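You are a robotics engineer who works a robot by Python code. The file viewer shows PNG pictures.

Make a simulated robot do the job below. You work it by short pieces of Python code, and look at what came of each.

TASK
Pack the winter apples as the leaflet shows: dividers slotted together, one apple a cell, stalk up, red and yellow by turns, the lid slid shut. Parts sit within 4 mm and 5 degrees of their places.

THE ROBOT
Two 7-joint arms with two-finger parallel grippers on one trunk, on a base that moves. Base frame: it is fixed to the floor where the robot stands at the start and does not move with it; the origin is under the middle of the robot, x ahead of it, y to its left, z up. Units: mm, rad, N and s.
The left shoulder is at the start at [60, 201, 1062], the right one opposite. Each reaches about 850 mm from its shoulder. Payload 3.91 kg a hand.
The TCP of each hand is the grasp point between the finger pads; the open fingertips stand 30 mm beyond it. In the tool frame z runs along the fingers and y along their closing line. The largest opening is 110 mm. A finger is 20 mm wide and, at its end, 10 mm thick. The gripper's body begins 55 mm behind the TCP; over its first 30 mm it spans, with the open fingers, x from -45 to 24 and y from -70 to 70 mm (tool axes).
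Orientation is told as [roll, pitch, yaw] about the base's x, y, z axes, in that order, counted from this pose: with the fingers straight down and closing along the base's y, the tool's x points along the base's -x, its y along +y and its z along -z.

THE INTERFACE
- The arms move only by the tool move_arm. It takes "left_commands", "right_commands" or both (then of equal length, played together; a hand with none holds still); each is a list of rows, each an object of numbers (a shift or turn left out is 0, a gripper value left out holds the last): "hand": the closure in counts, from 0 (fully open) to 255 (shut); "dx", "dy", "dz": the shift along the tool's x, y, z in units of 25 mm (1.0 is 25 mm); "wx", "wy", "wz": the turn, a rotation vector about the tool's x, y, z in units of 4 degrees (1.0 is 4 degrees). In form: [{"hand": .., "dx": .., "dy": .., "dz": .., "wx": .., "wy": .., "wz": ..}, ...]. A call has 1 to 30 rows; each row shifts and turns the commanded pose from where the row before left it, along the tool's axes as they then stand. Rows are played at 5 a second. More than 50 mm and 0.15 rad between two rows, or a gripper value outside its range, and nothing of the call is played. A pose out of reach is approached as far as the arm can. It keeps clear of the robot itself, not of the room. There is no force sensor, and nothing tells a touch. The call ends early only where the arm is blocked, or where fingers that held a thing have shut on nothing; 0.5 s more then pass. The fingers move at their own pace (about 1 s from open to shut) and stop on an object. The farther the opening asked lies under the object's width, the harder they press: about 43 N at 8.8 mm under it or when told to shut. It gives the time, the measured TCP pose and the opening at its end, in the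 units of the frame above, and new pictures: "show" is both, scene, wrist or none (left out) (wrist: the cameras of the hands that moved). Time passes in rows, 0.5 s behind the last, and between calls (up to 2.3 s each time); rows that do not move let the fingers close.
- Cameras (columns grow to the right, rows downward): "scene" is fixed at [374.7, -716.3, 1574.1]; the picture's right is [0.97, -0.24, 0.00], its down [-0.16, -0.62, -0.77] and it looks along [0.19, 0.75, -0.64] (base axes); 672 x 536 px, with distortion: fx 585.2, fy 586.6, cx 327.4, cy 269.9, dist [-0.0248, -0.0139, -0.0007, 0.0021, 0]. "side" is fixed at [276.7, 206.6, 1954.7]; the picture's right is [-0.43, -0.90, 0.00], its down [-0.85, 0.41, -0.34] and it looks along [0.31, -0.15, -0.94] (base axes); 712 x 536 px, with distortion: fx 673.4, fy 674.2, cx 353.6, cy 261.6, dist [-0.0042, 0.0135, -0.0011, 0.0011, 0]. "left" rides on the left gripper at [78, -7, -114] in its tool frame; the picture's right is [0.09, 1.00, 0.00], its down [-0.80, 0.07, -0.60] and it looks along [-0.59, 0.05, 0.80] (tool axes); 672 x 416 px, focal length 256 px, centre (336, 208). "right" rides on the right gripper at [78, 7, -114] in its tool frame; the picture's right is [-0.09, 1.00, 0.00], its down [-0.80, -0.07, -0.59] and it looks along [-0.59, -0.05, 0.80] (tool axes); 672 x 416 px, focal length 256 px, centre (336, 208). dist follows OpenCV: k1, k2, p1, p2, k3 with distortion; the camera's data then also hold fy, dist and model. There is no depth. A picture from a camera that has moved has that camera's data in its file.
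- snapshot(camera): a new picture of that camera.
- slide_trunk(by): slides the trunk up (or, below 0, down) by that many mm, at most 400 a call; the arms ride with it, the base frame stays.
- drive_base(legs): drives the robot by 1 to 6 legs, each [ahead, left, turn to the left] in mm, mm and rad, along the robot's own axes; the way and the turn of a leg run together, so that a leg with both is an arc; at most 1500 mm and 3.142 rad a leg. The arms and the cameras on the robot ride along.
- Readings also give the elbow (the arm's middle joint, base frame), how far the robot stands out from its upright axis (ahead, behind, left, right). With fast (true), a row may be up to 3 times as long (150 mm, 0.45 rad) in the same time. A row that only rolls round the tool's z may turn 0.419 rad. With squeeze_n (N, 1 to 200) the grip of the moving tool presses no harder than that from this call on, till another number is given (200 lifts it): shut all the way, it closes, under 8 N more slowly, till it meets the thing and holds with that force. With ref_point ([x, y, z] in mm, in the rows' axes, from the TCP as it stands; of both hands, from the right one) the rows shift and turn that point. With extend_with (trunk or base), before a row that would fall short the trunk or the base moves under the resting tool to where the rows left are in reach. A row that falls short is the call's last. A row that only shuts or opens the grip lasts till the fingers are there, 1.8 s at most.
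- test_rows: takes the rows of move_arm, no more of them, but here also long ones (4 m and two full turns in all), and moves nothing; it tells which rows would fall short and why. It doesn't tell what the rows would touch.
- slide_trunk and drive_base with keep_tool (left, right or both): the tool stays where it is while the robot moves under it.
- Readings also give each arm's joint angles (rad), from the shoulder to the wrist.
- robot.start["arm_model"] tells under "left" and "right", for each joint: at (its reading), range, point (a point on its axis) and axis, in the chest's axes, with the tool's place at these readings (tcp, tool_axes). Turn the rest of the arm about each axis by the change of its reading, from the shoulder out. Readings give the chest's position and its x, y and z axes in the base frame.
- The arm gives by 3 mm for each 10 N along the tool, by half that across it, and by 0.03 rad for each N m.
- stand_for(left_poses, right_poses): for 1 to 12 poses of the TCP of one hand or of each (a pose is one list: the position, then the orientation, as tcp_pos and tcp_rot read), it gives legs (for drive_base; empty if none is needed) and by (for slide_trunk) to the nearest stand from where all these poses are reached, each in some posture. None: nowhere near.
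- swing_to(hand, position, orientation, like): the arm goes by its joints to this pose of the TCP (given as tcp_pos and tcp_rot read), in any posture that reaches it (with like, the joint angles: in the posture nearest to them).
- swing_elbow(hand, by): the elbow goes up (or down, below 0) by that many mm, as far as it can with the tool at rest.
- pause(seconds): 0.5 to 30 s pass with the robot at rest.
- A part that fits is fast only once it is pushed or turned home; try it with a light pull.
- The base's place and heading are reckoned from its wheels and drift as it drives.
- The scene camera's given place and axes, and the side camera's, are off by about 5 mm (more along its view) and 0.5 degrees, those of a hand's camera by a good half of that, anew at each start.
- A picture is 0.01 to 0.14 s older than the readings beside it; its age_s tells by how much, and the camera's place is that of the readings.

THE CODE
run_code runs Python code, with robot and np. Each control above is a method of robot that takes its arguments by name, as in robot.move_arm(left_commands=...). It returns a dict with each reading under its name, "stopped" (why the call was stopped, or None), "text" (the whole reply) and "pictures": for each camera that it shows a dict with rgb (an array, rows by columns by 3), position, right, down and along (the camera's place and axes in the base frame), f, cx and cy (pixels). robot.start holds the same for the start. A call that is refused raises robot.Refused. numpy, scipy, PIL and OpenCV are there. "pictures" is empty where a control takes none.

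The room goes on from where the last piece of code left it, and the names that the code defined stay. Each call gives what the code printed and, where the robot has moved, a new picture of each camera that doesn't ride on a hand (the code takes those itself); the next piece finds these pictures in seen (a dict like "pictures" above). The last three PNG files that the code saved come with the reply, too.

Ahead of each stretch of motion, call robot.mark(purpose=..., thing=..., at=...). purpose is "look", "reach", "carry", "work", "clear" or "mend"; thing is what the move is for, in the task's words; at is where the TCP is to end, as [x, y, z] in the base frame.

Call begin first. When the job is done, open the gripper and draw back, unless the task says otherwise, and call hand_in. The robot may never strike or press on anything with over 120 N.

Request:
begin()

```text
The code runs in /workdir/runs/start0.
clock: 0.0
left_tcp_pos: [368.9, 79.0, 1218.1]
left_tcp_rot: [0.0, 0.002, 0.0]
left_opening: 110.1
left_joint angles: [-0.702, 0.234, -0.052, 1.435, -0.267, 1.686, 0.646]
left_elbow: [121.3, 264.6, 1386.9]
right_tcp_pos: [393.0, -209.8, 1227.5]
right_tcp_rot: [0.0, -0.001, -0.004]
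right_opening: 110.1
right_joint angles: [-0.065, 0.127, 0.326, 1.396, -0.37, 1.749, 0.349]
right_elbow: [103.8, -312.4, 1376.9]
trunk travel left (down, up): [-506.0, 84.0]
robot x, y, heading: [1.4, -2.8, -0.002]
stands out: [441.0, 287.0, 343.0, 388.0]
chest position: [1.5, -1.1, 1062.0]
chest axes: [[1.0, 0.0, -0.0013], [0.0, 1.0, 0.0003], [0.0013, -0.0003, 1.0]]
at 0 s; pictures: scene, side
```

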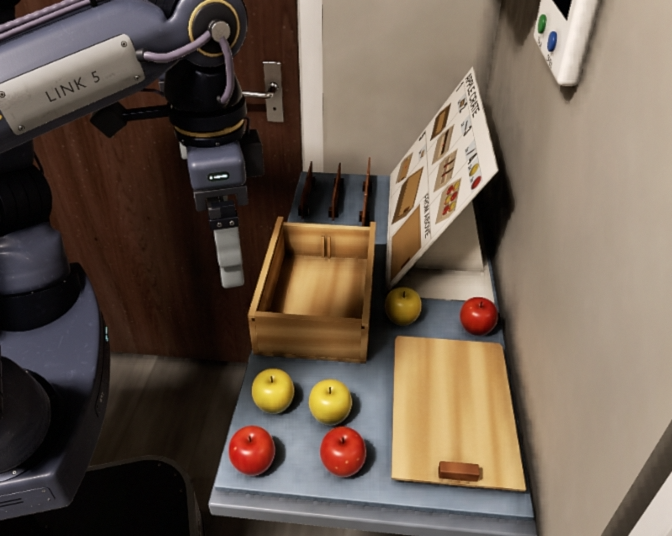

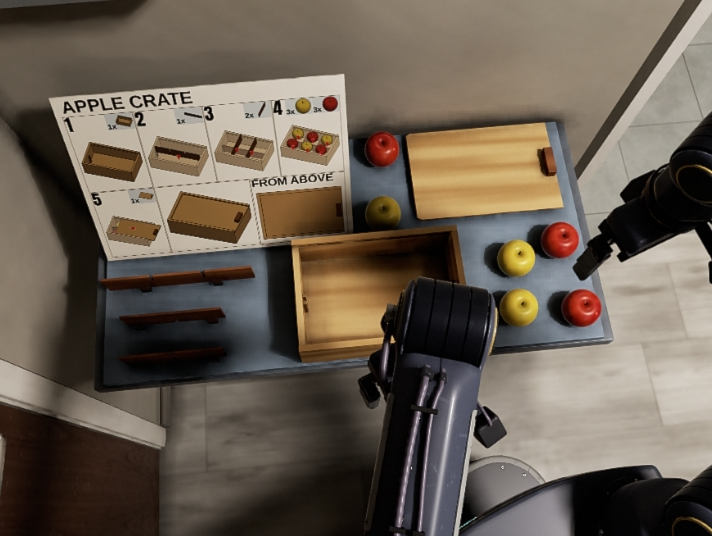

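```python
import cv2, json
from PIL import Image
print(robot.start.keys())
print(robot.start['arm_model'])
P={}
for c in ['scene','side','left','right']:
    r=robot.snapshot(camera=c)
    P[c]=r['pictures'][c]
    print(c,{k:v for k,v in P[c].items() if k!='rgb'})
def save(img,name,box=None,s=1):
    if box: img=img[box[1]:box[3],box[0]:box[2]]
    if s!=1: img=cv2.resize(img,None,fx=s,fy=s,interpolation=cv2.INTER_CUBIC)
    Image.fromarray(img).save(name)
save(P['side']['rgb'],'a.png',(40,60,360,270),4)
save(P['left']['rgb'],'b.png',None,2)
save(P['right']['rgb'],'c.png',None,2)
```

```text
dict_keys(['stopped', 'text', 'clock', 'left_tcp_pos', 'left_tcp_rot', 'left_opening', 'left_joint angles', 'left_elbow', 'right_tcp_pos', 'right_tcp_rot', 'right_opening', 'right_joint angles', 'right_elbow', 'trunk travel left (down, up)', 'robot x, y, heading', 'stands out', 'chest position', 'chest axes', 'pictures', 'arm_model'])
{'left': {'at': [-0.70075, 0.23335, -0.05166, 1.43396, -0.26669, 1.68669, 0.64664], 'range': [[-2.25147, 2.25147], [-1.46608, 2.05949], [-2.56563, 2.56563], [0.03491, 2.6529], [-2.86234, 2.86234], [-2.00713, 2.00713], [-3.00197, 3.00197]], 'point': [[58.8, 146.5, -150.9], [58.6, 201.7, 0.2], [76.4, 221.4, 98.1], [117.9, 267.2, 326.5], [197.1, 207.5, 338.2], [365.2, 80.5, 363.1], [365.4, 80.5, 293.1]], 'axis': [[-0.0012, 0.3432, 0.9393], [0.6451, 0.7179, -0.2615], [-0.1755, -0.1938, -0.9652], [0.6059, 0.7515, -0.2611], [-0.7926, 0.5983, -0.1173], [0.6024, 0.7982, 0.0007], [-0.0018, 0.0004, 1.0]], 'slides': [False, False, False, False, False, False, False], 'tcp': [365.6, 80.5, 158.1], 'tool_axes': [[-1.0, -0.0001, -0.0018], [0.0, 1.0, -0.0004], [0.0018, -0.0004, -1.0]]}, 'right': {'at': [-0.06423, 0.12811, 0.3262, 1.39714, -0.36931, 1.74882, 0.34959],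 'range': [[-2.25147, 2.25147], [-1.46608, 2.05949], [-2.56563, 2.56563], [0.03491, 2.6529], [-2.86234, 2.86234], [-2.00713, 2.00713], [-3.00197, 3.00197]], 'point': [[58.8, -145.9, -150.8], [58.6, -201.1, 0.4], [71.4, -234.8, 95.1], [101.3, -313.3, 316.3], [193.6, -279.9, 334.2], [389.9, -208.8, 372.2], [390.0, -208.7, 302.2]], 'axis': [[0.0012, 0.3426, -0.9395], [-0.0647, 0.9375, 0.3418], [0.1263, -0.3321, 0.9348], [-0.3785, 0.8549, 0.3549], [0.925, 0.3352, 0.1791], [-0.3406, 0.9402, -0.0003], [0.002, 0.0005, -1.0]], 'slides': [False, False, False, False, False, False, False], 'tcp': [390.3, -208.7, 167.2], 'tool_axes': [[-1.0, 0.0019, -0.002], [0.0019, 1.0, 0.0005], [0.002, 0.0005, -1.0]]}}
scene {'position': array([ 374.7, -716.3, 1574.1]), 'right': array([ 0.9696, -0.2445,  0.    ]), 'down': array([-0.1559, -0.6181, -0.7705]), 'along': array([ 0.1884,  0.7471, -0.6374]), 'f': 585.2, 'cx': 327.4, 'cy': 269.9, 'fy': 586.6, 'dist': array([-0.0248, -0.0139, -0.0007,  0.0021,  0.    ]), 'model': 'radial', 'age_s': 0.048}
side {'position': array([ 276.7,  206.6, 1954.7]), 'right': array([-0.435 , -0.9004,  0.    ]), 'down': array([-0.8456,  0.4085, -0.3435]), 'along': array([ 0.3093, -0.1494, -0.9391]), 'f': 673.4, 'cx': 353.6, 'cy': 261.6, 'fy': 674.2, 'dist': array([-0.0042,  0.0135, -0.0011,  0.0011,  0.    ]), 'model': 'radial', 'age_s': 0.045}
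left {'position': array([ 290.7,   72. , 1332.9]), 'right': array([-8.810e-02,  9.961e-01, -6.000e-04]), 'down': array([0.802 , 0.0713, 0.5931]), 'along': array([ 0.5909,  0.0519, -0.8051]), 'f': 255.9, 'cx': 336.0, 'cy': 208.0, 'age_s': 0.022}
right {'position': array([ 314.7, -201.6, 1342.1]), 'right': array([0.0914, 0.9958, 0.0011]), 'down': array([ 0.8013, -0.0741,  0.5936]), 'along': array([ 0.5912, -0.0534, -0.8047]), 'f': 255.9, 'cx': 336.0, 'cy': 208.0, 'age_s': 0.044}
at 0 s; pictures: a.png, b.png, c.png
```

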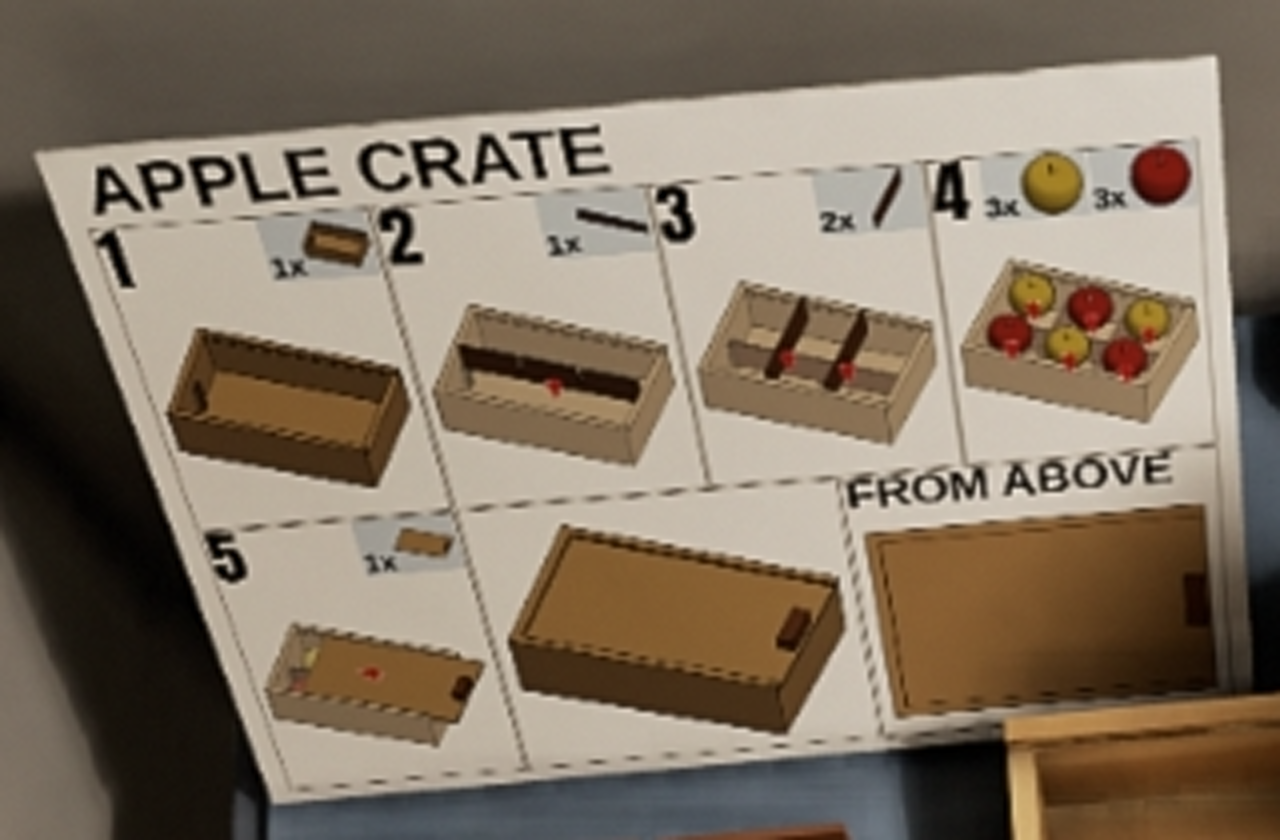

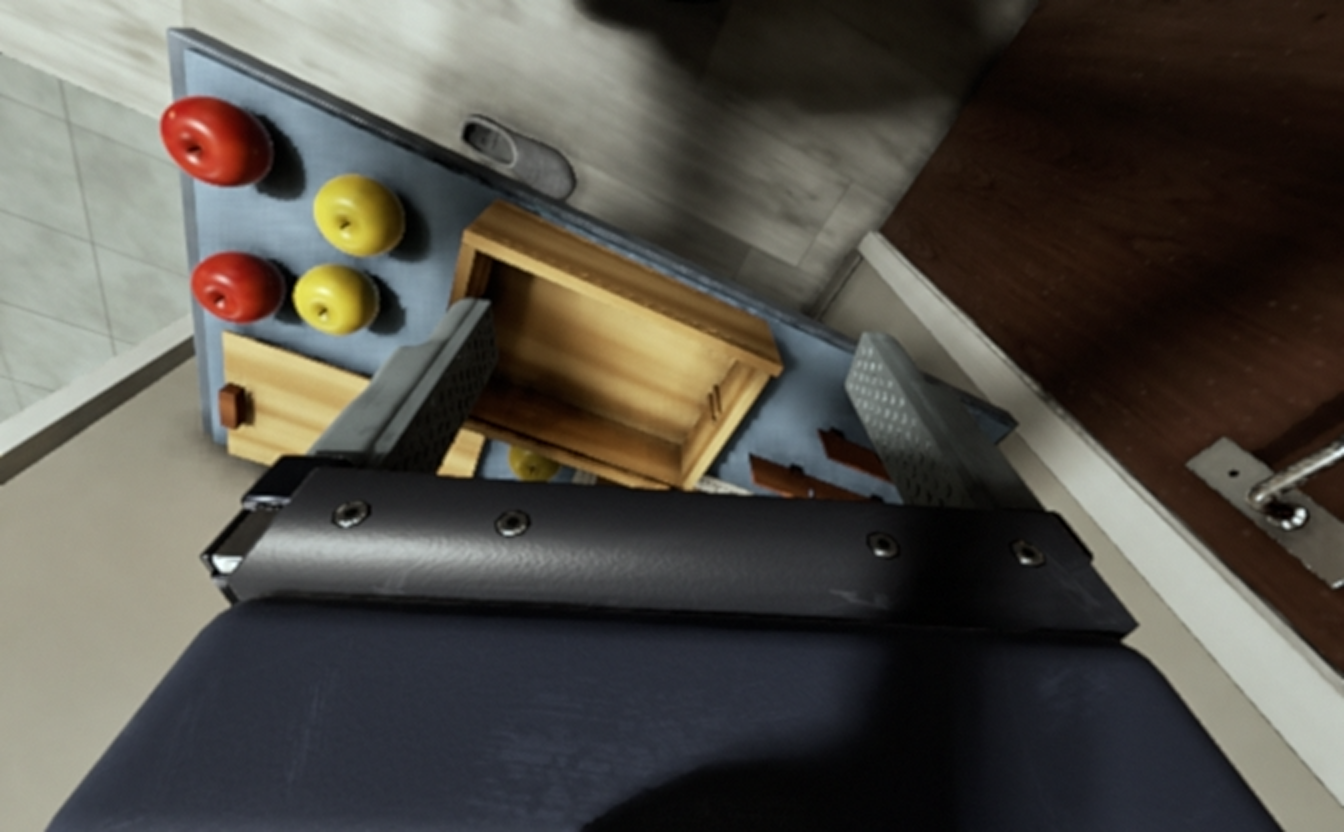

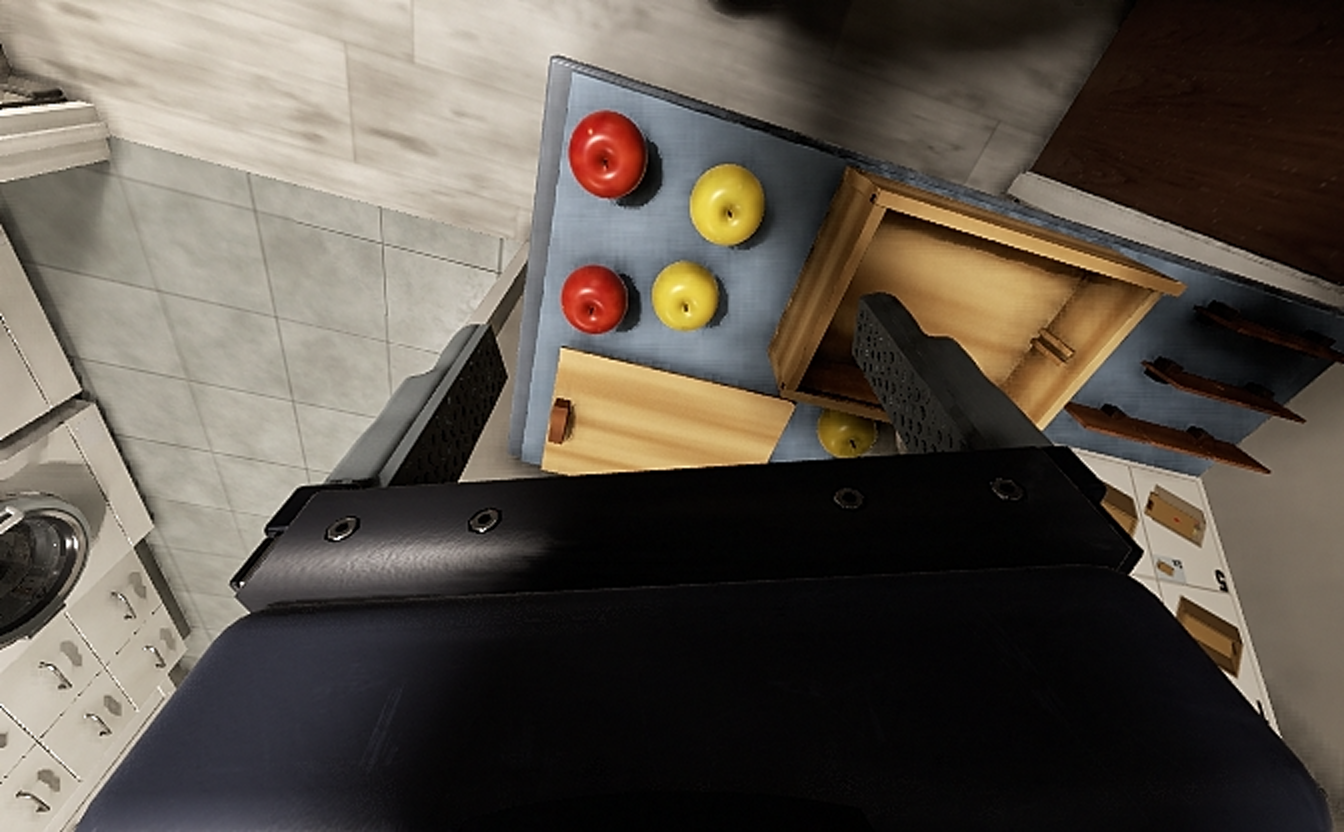

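```python
def avgsnap(c,n=6):
    ps=[robot.snapshot(camera=c)['pictures'][c] for i in range(n)]
    p=dict(ps[-1]); p['rgb']=np.mean([q['rgb'].astype(float) for q in ps],0).round().astype(np.uint8)
    print(c,np.abs(ps[0]['rgb'].astype(float)-ps[-1]['rgb']).mean())
    return p
P={c:avgsnap(c,4) for c in ['scene','side','left','right']}
P0=dict(P)
def zoom(p,name,box,s,gamma=1.0,step=10,pts=None,lines=None):
    img=p['rgb'] if isinstance(p,dict) else p
    x0,y0,x1,y1=box
    im=img[y0:y1,x0:x1]
    im=cv2.resize(im,None,fx=s,fy=s,interpolation=cv2.INTER_CUBIC)
    if gamma!=1: im=(255*(im/255.)**gamma).astype(np.uint8)
    im=np.ascontiguousarray(im)
    f=lambda u,v:(int(round((u-x0+.5)*s-.5)),int(round((v-y0+.5)*s-.5)))
    if step:
        for u in range((x0+step-1)//step*step,x1,step):
            a=f(u,y0); cv2.line(im,(a[0],0),(a[0],8),(0,255,0),1); cv2.putText(im,str(u),(a[0]-12,20),0,0.38,(0,255,0),1)
        for v in range((y0+step-1)//step*step,y1,step):
            a=f(x0,v); cv2.line(im,(0,a[1]),(8,a[1]),(0,255,0),1); cv2.putText(im,str(v),(10,a[1]+4),0,0.38,(0,255,0),1)
    if lines is not None:
        for a,b in lines: cv2.line(im,f(*a),f(*b),(0,255,255),1,cv2.LINE_AA)
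    if pts is not None:
        for q in pts: cv2.drawMarker(im,f(*q),(255,0,255),cv2.MARKER_CROSS,9,1)
    if name: Image.fromarray(im).save(name)
    return im
zoom(P['scene'],'a.png',(235,145,405,375),5,0.65)
zoom(P['side'],'b.png',(90,240,290,400),6,0.55)
zoom(P['side'],'c.png',(270,200,480,380),6,0.65)
```

```text
scene 0.7995717099028666
side 0.7966819693666499
left 7.3236070570054945
right 1.4021267361111112
at 0 s; pictures: a.png, b.png, c.png
```

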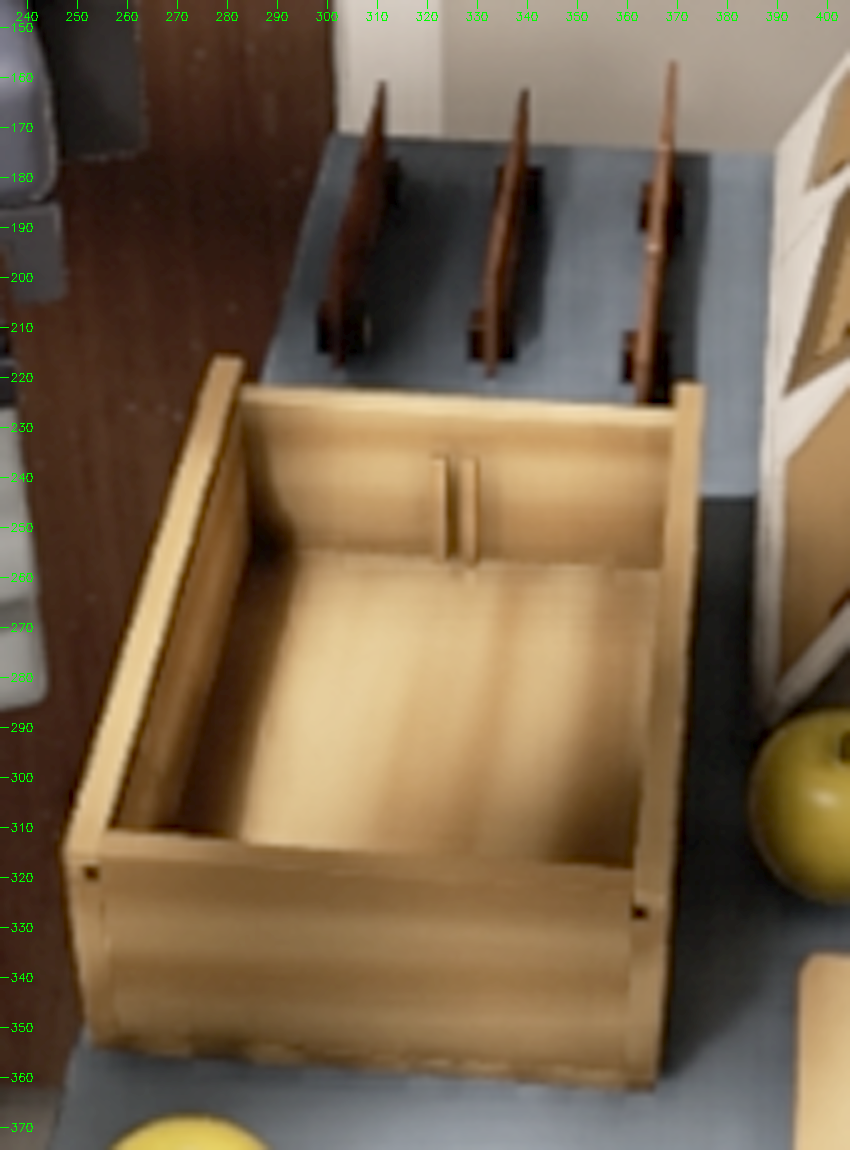

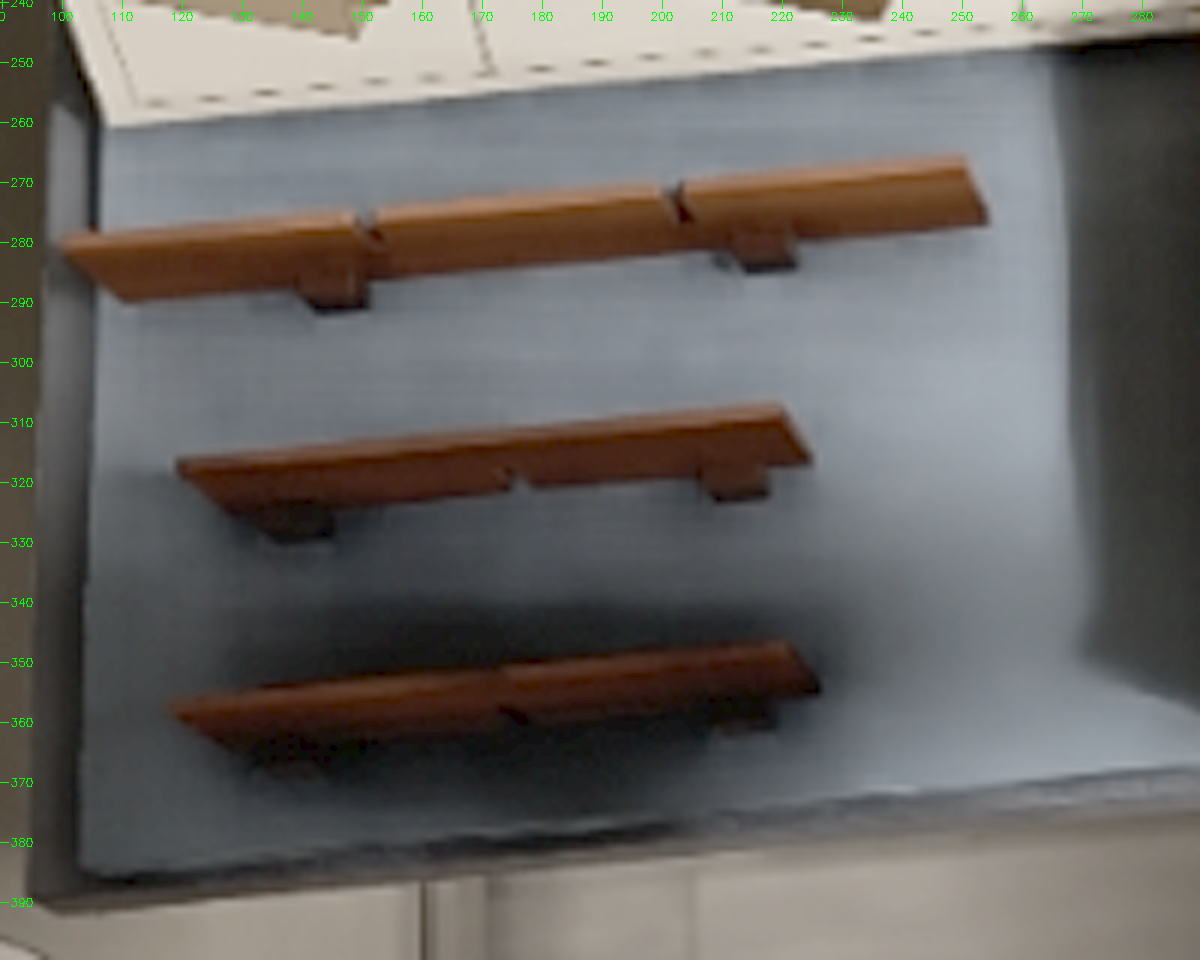

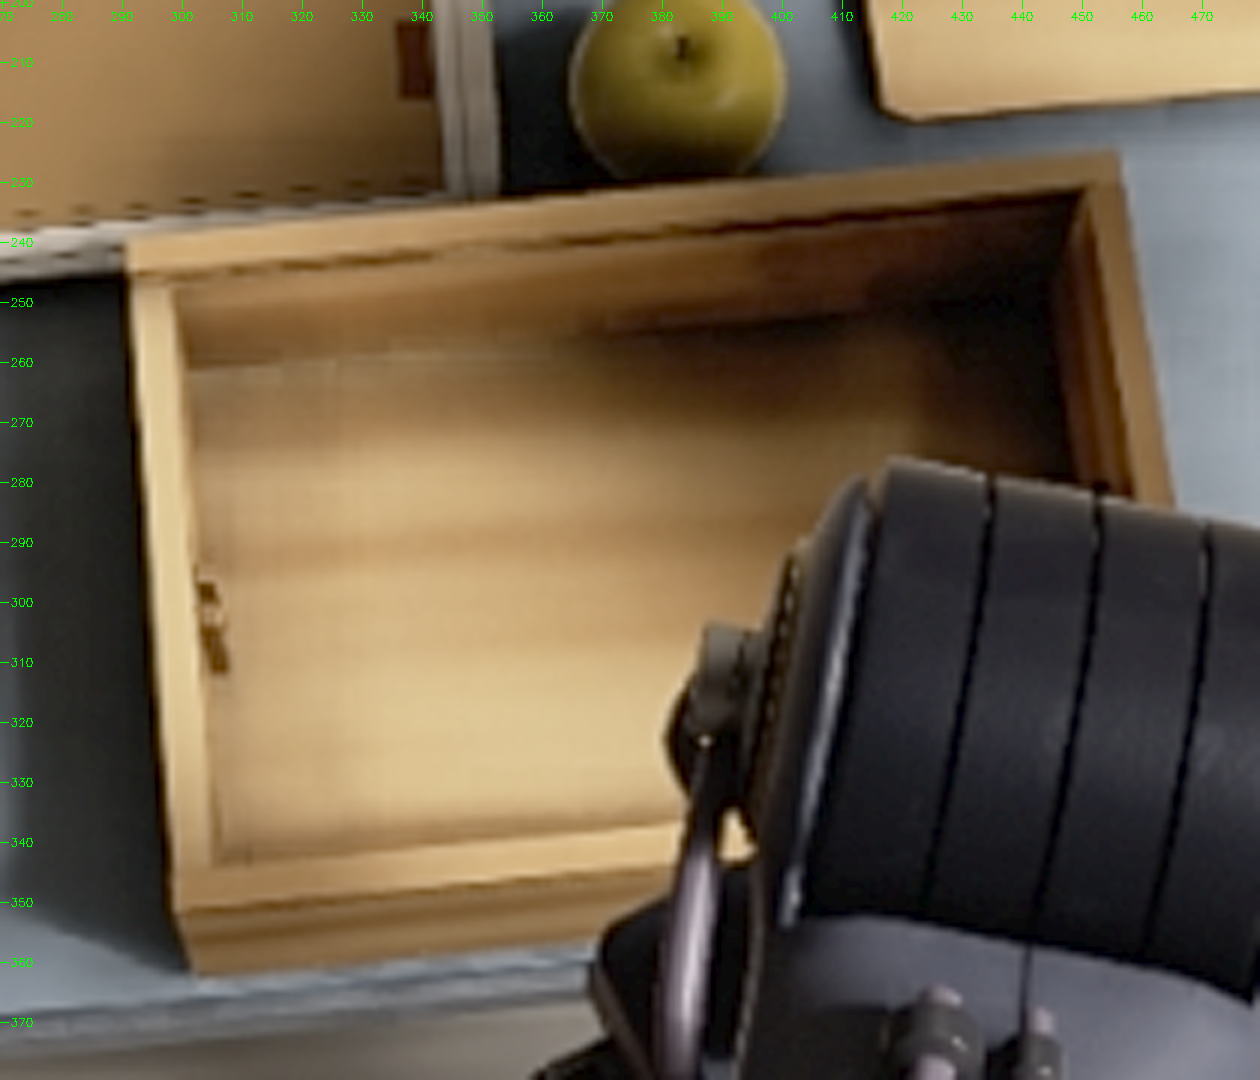

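```python
zoom(P['right'],'a.png',(370,70,610,240),6,0.65)
zoom(P['left'],'b.png',(210,90,460,260),6,0.65)
zoom(P['right'],'c.png',(520,135,672,250),9,0.55)
```

```text
at 0 s; pictures: a.png, b.png, c.png
```

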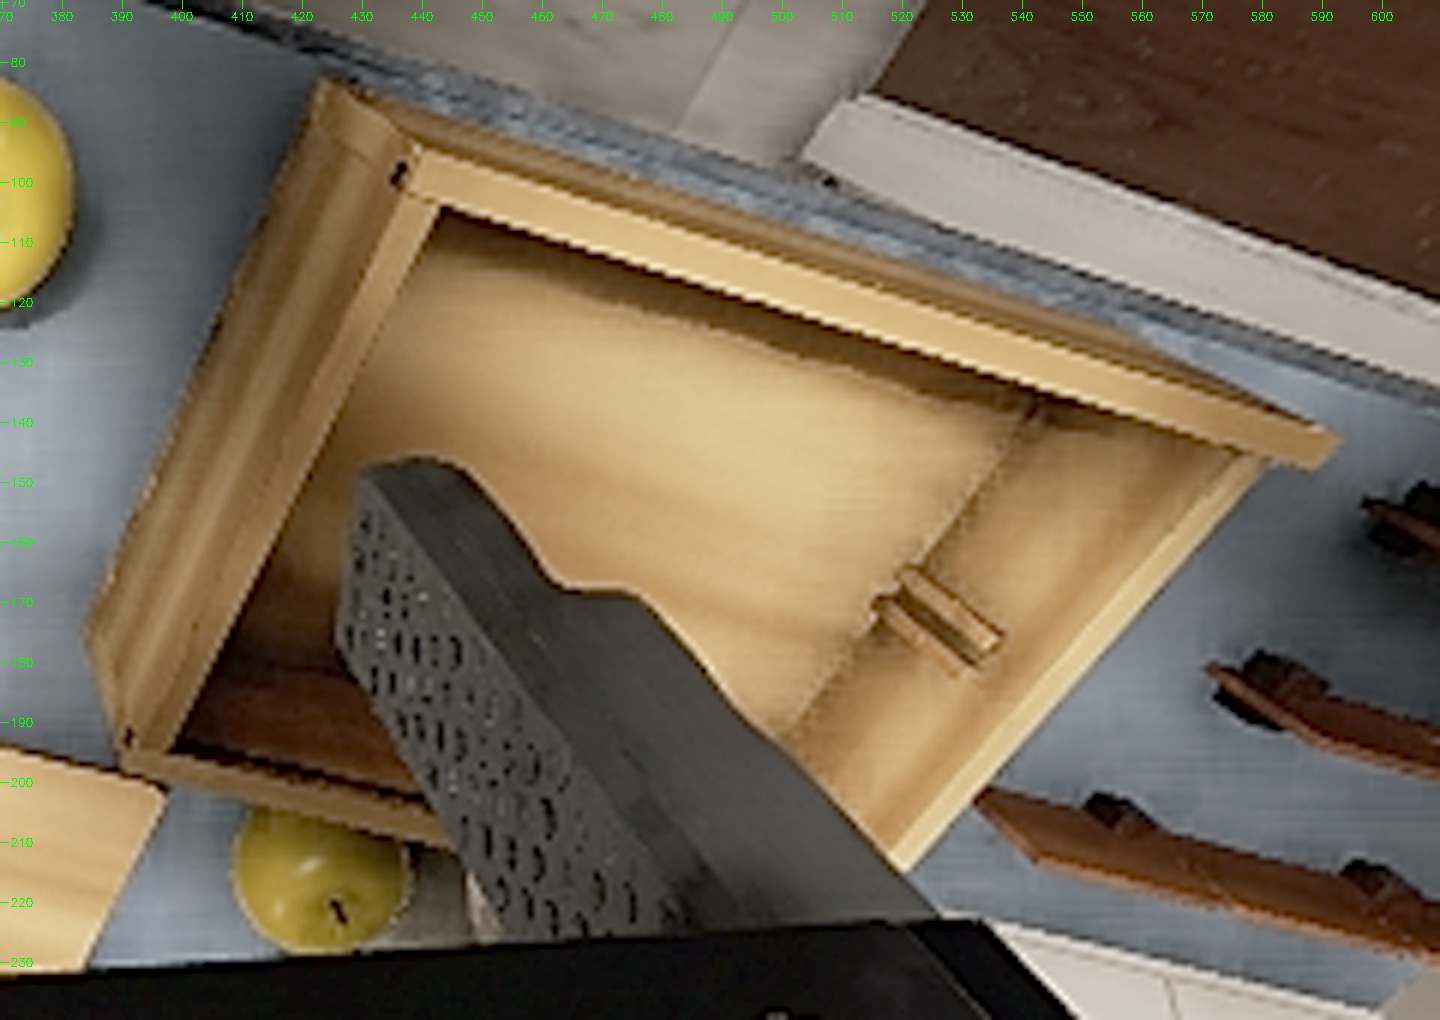

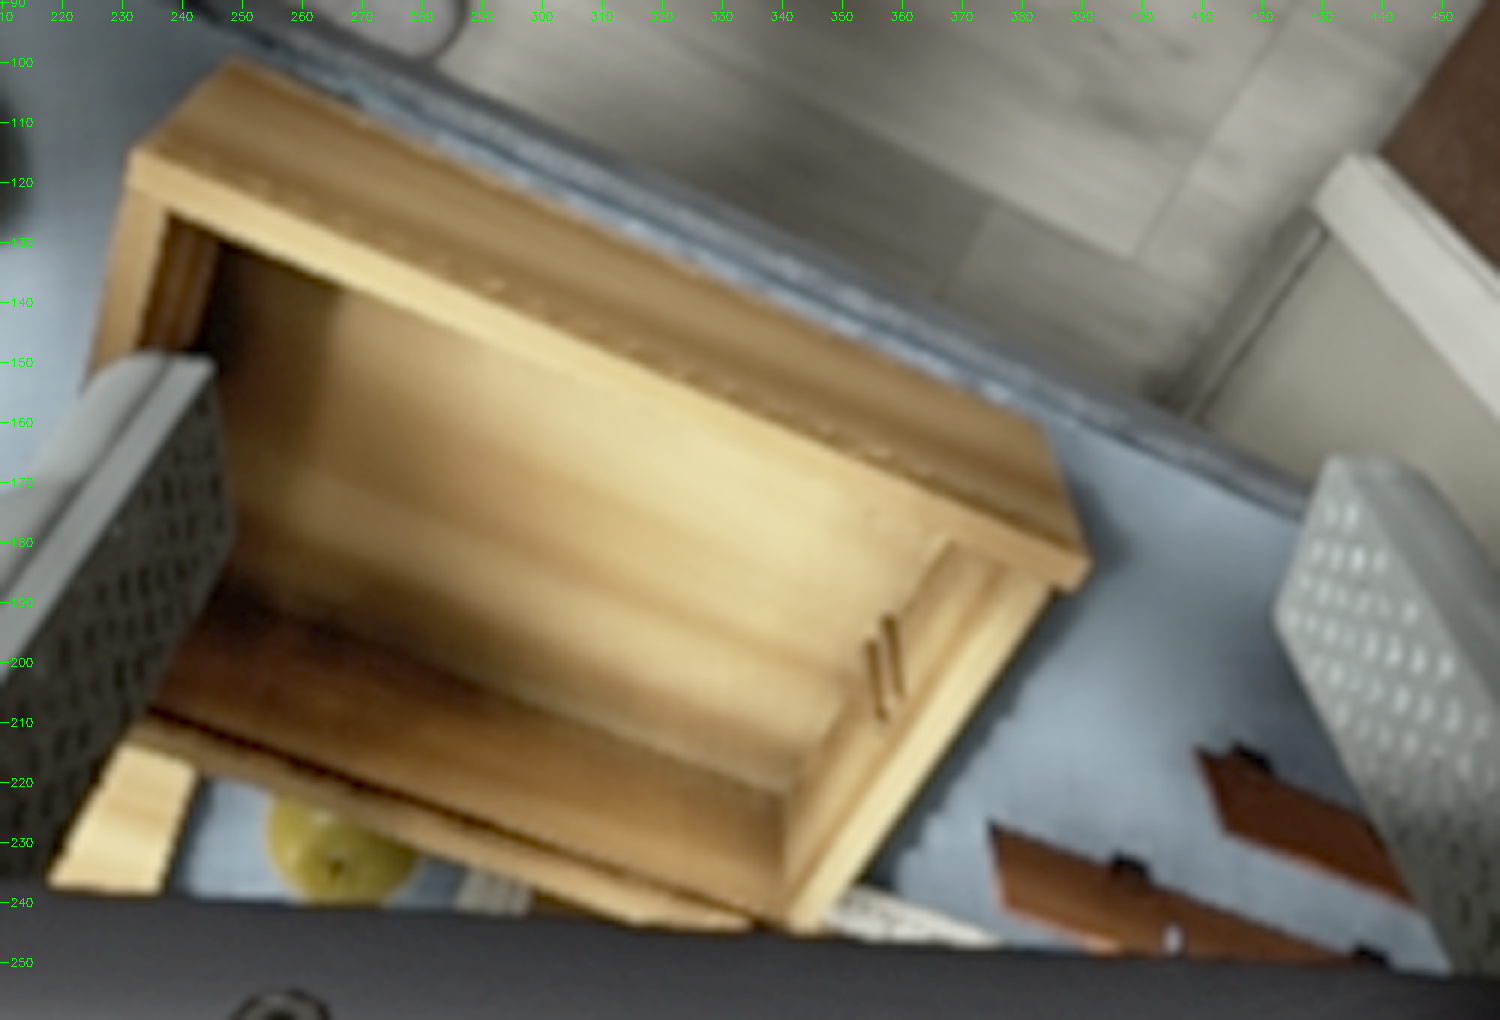

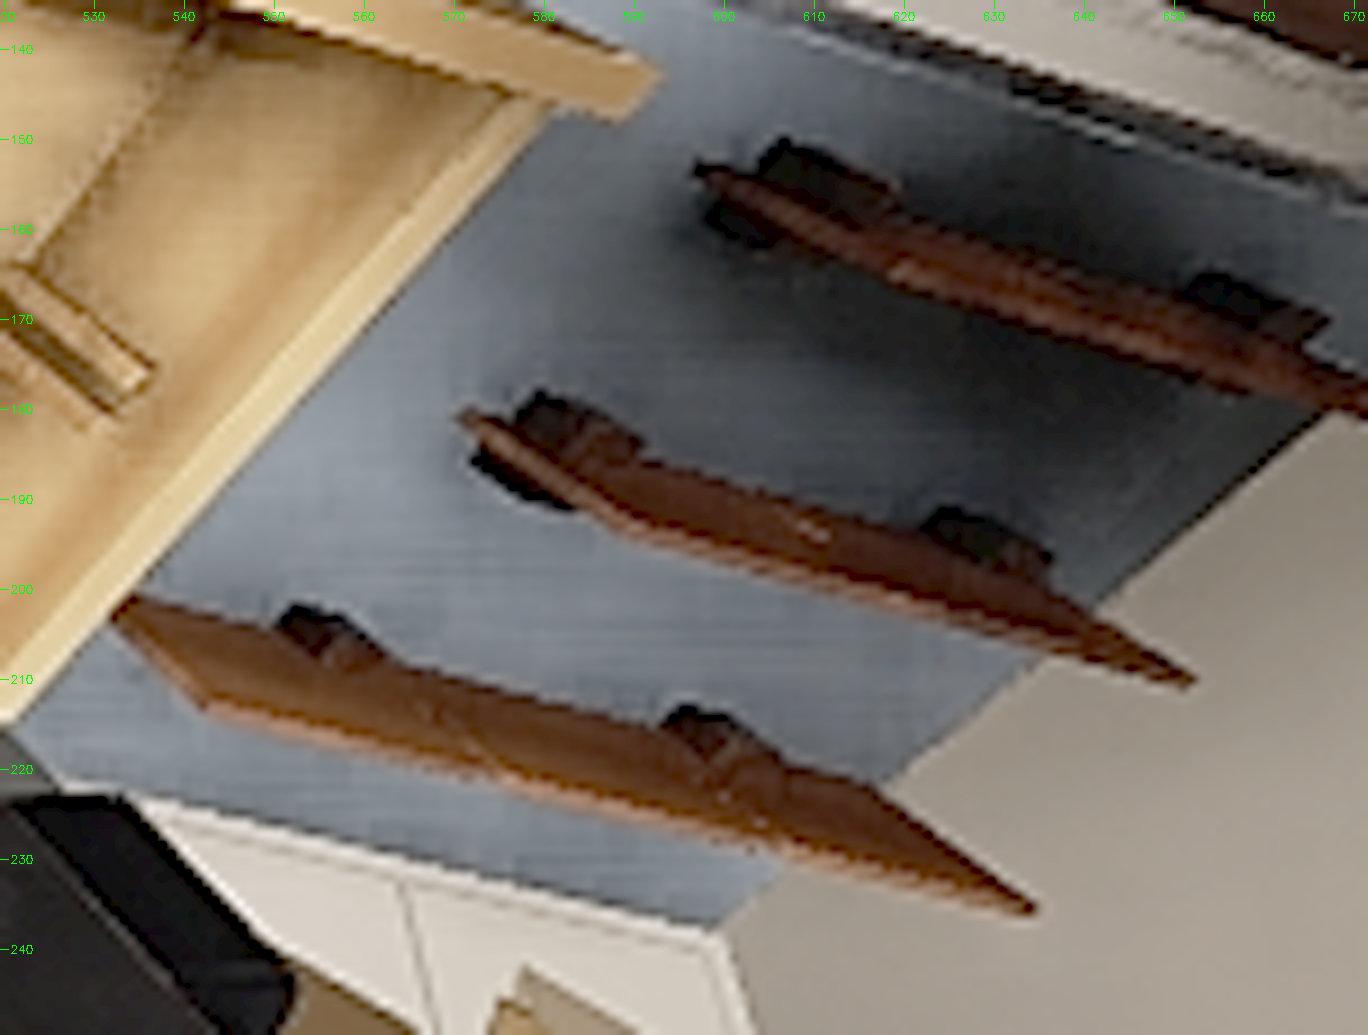

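```python
zoom(P['scene'],'a.png',(200,275,545,536),4,0.8)
zoom(P['side'],'b.png',(350,110,625,355),5,0.8)
zoom(P['right'],'c.png',(245,20,450,245),5,0.8)
```

```text
at 0 s; pictures: a.png, b.png, c.png
```

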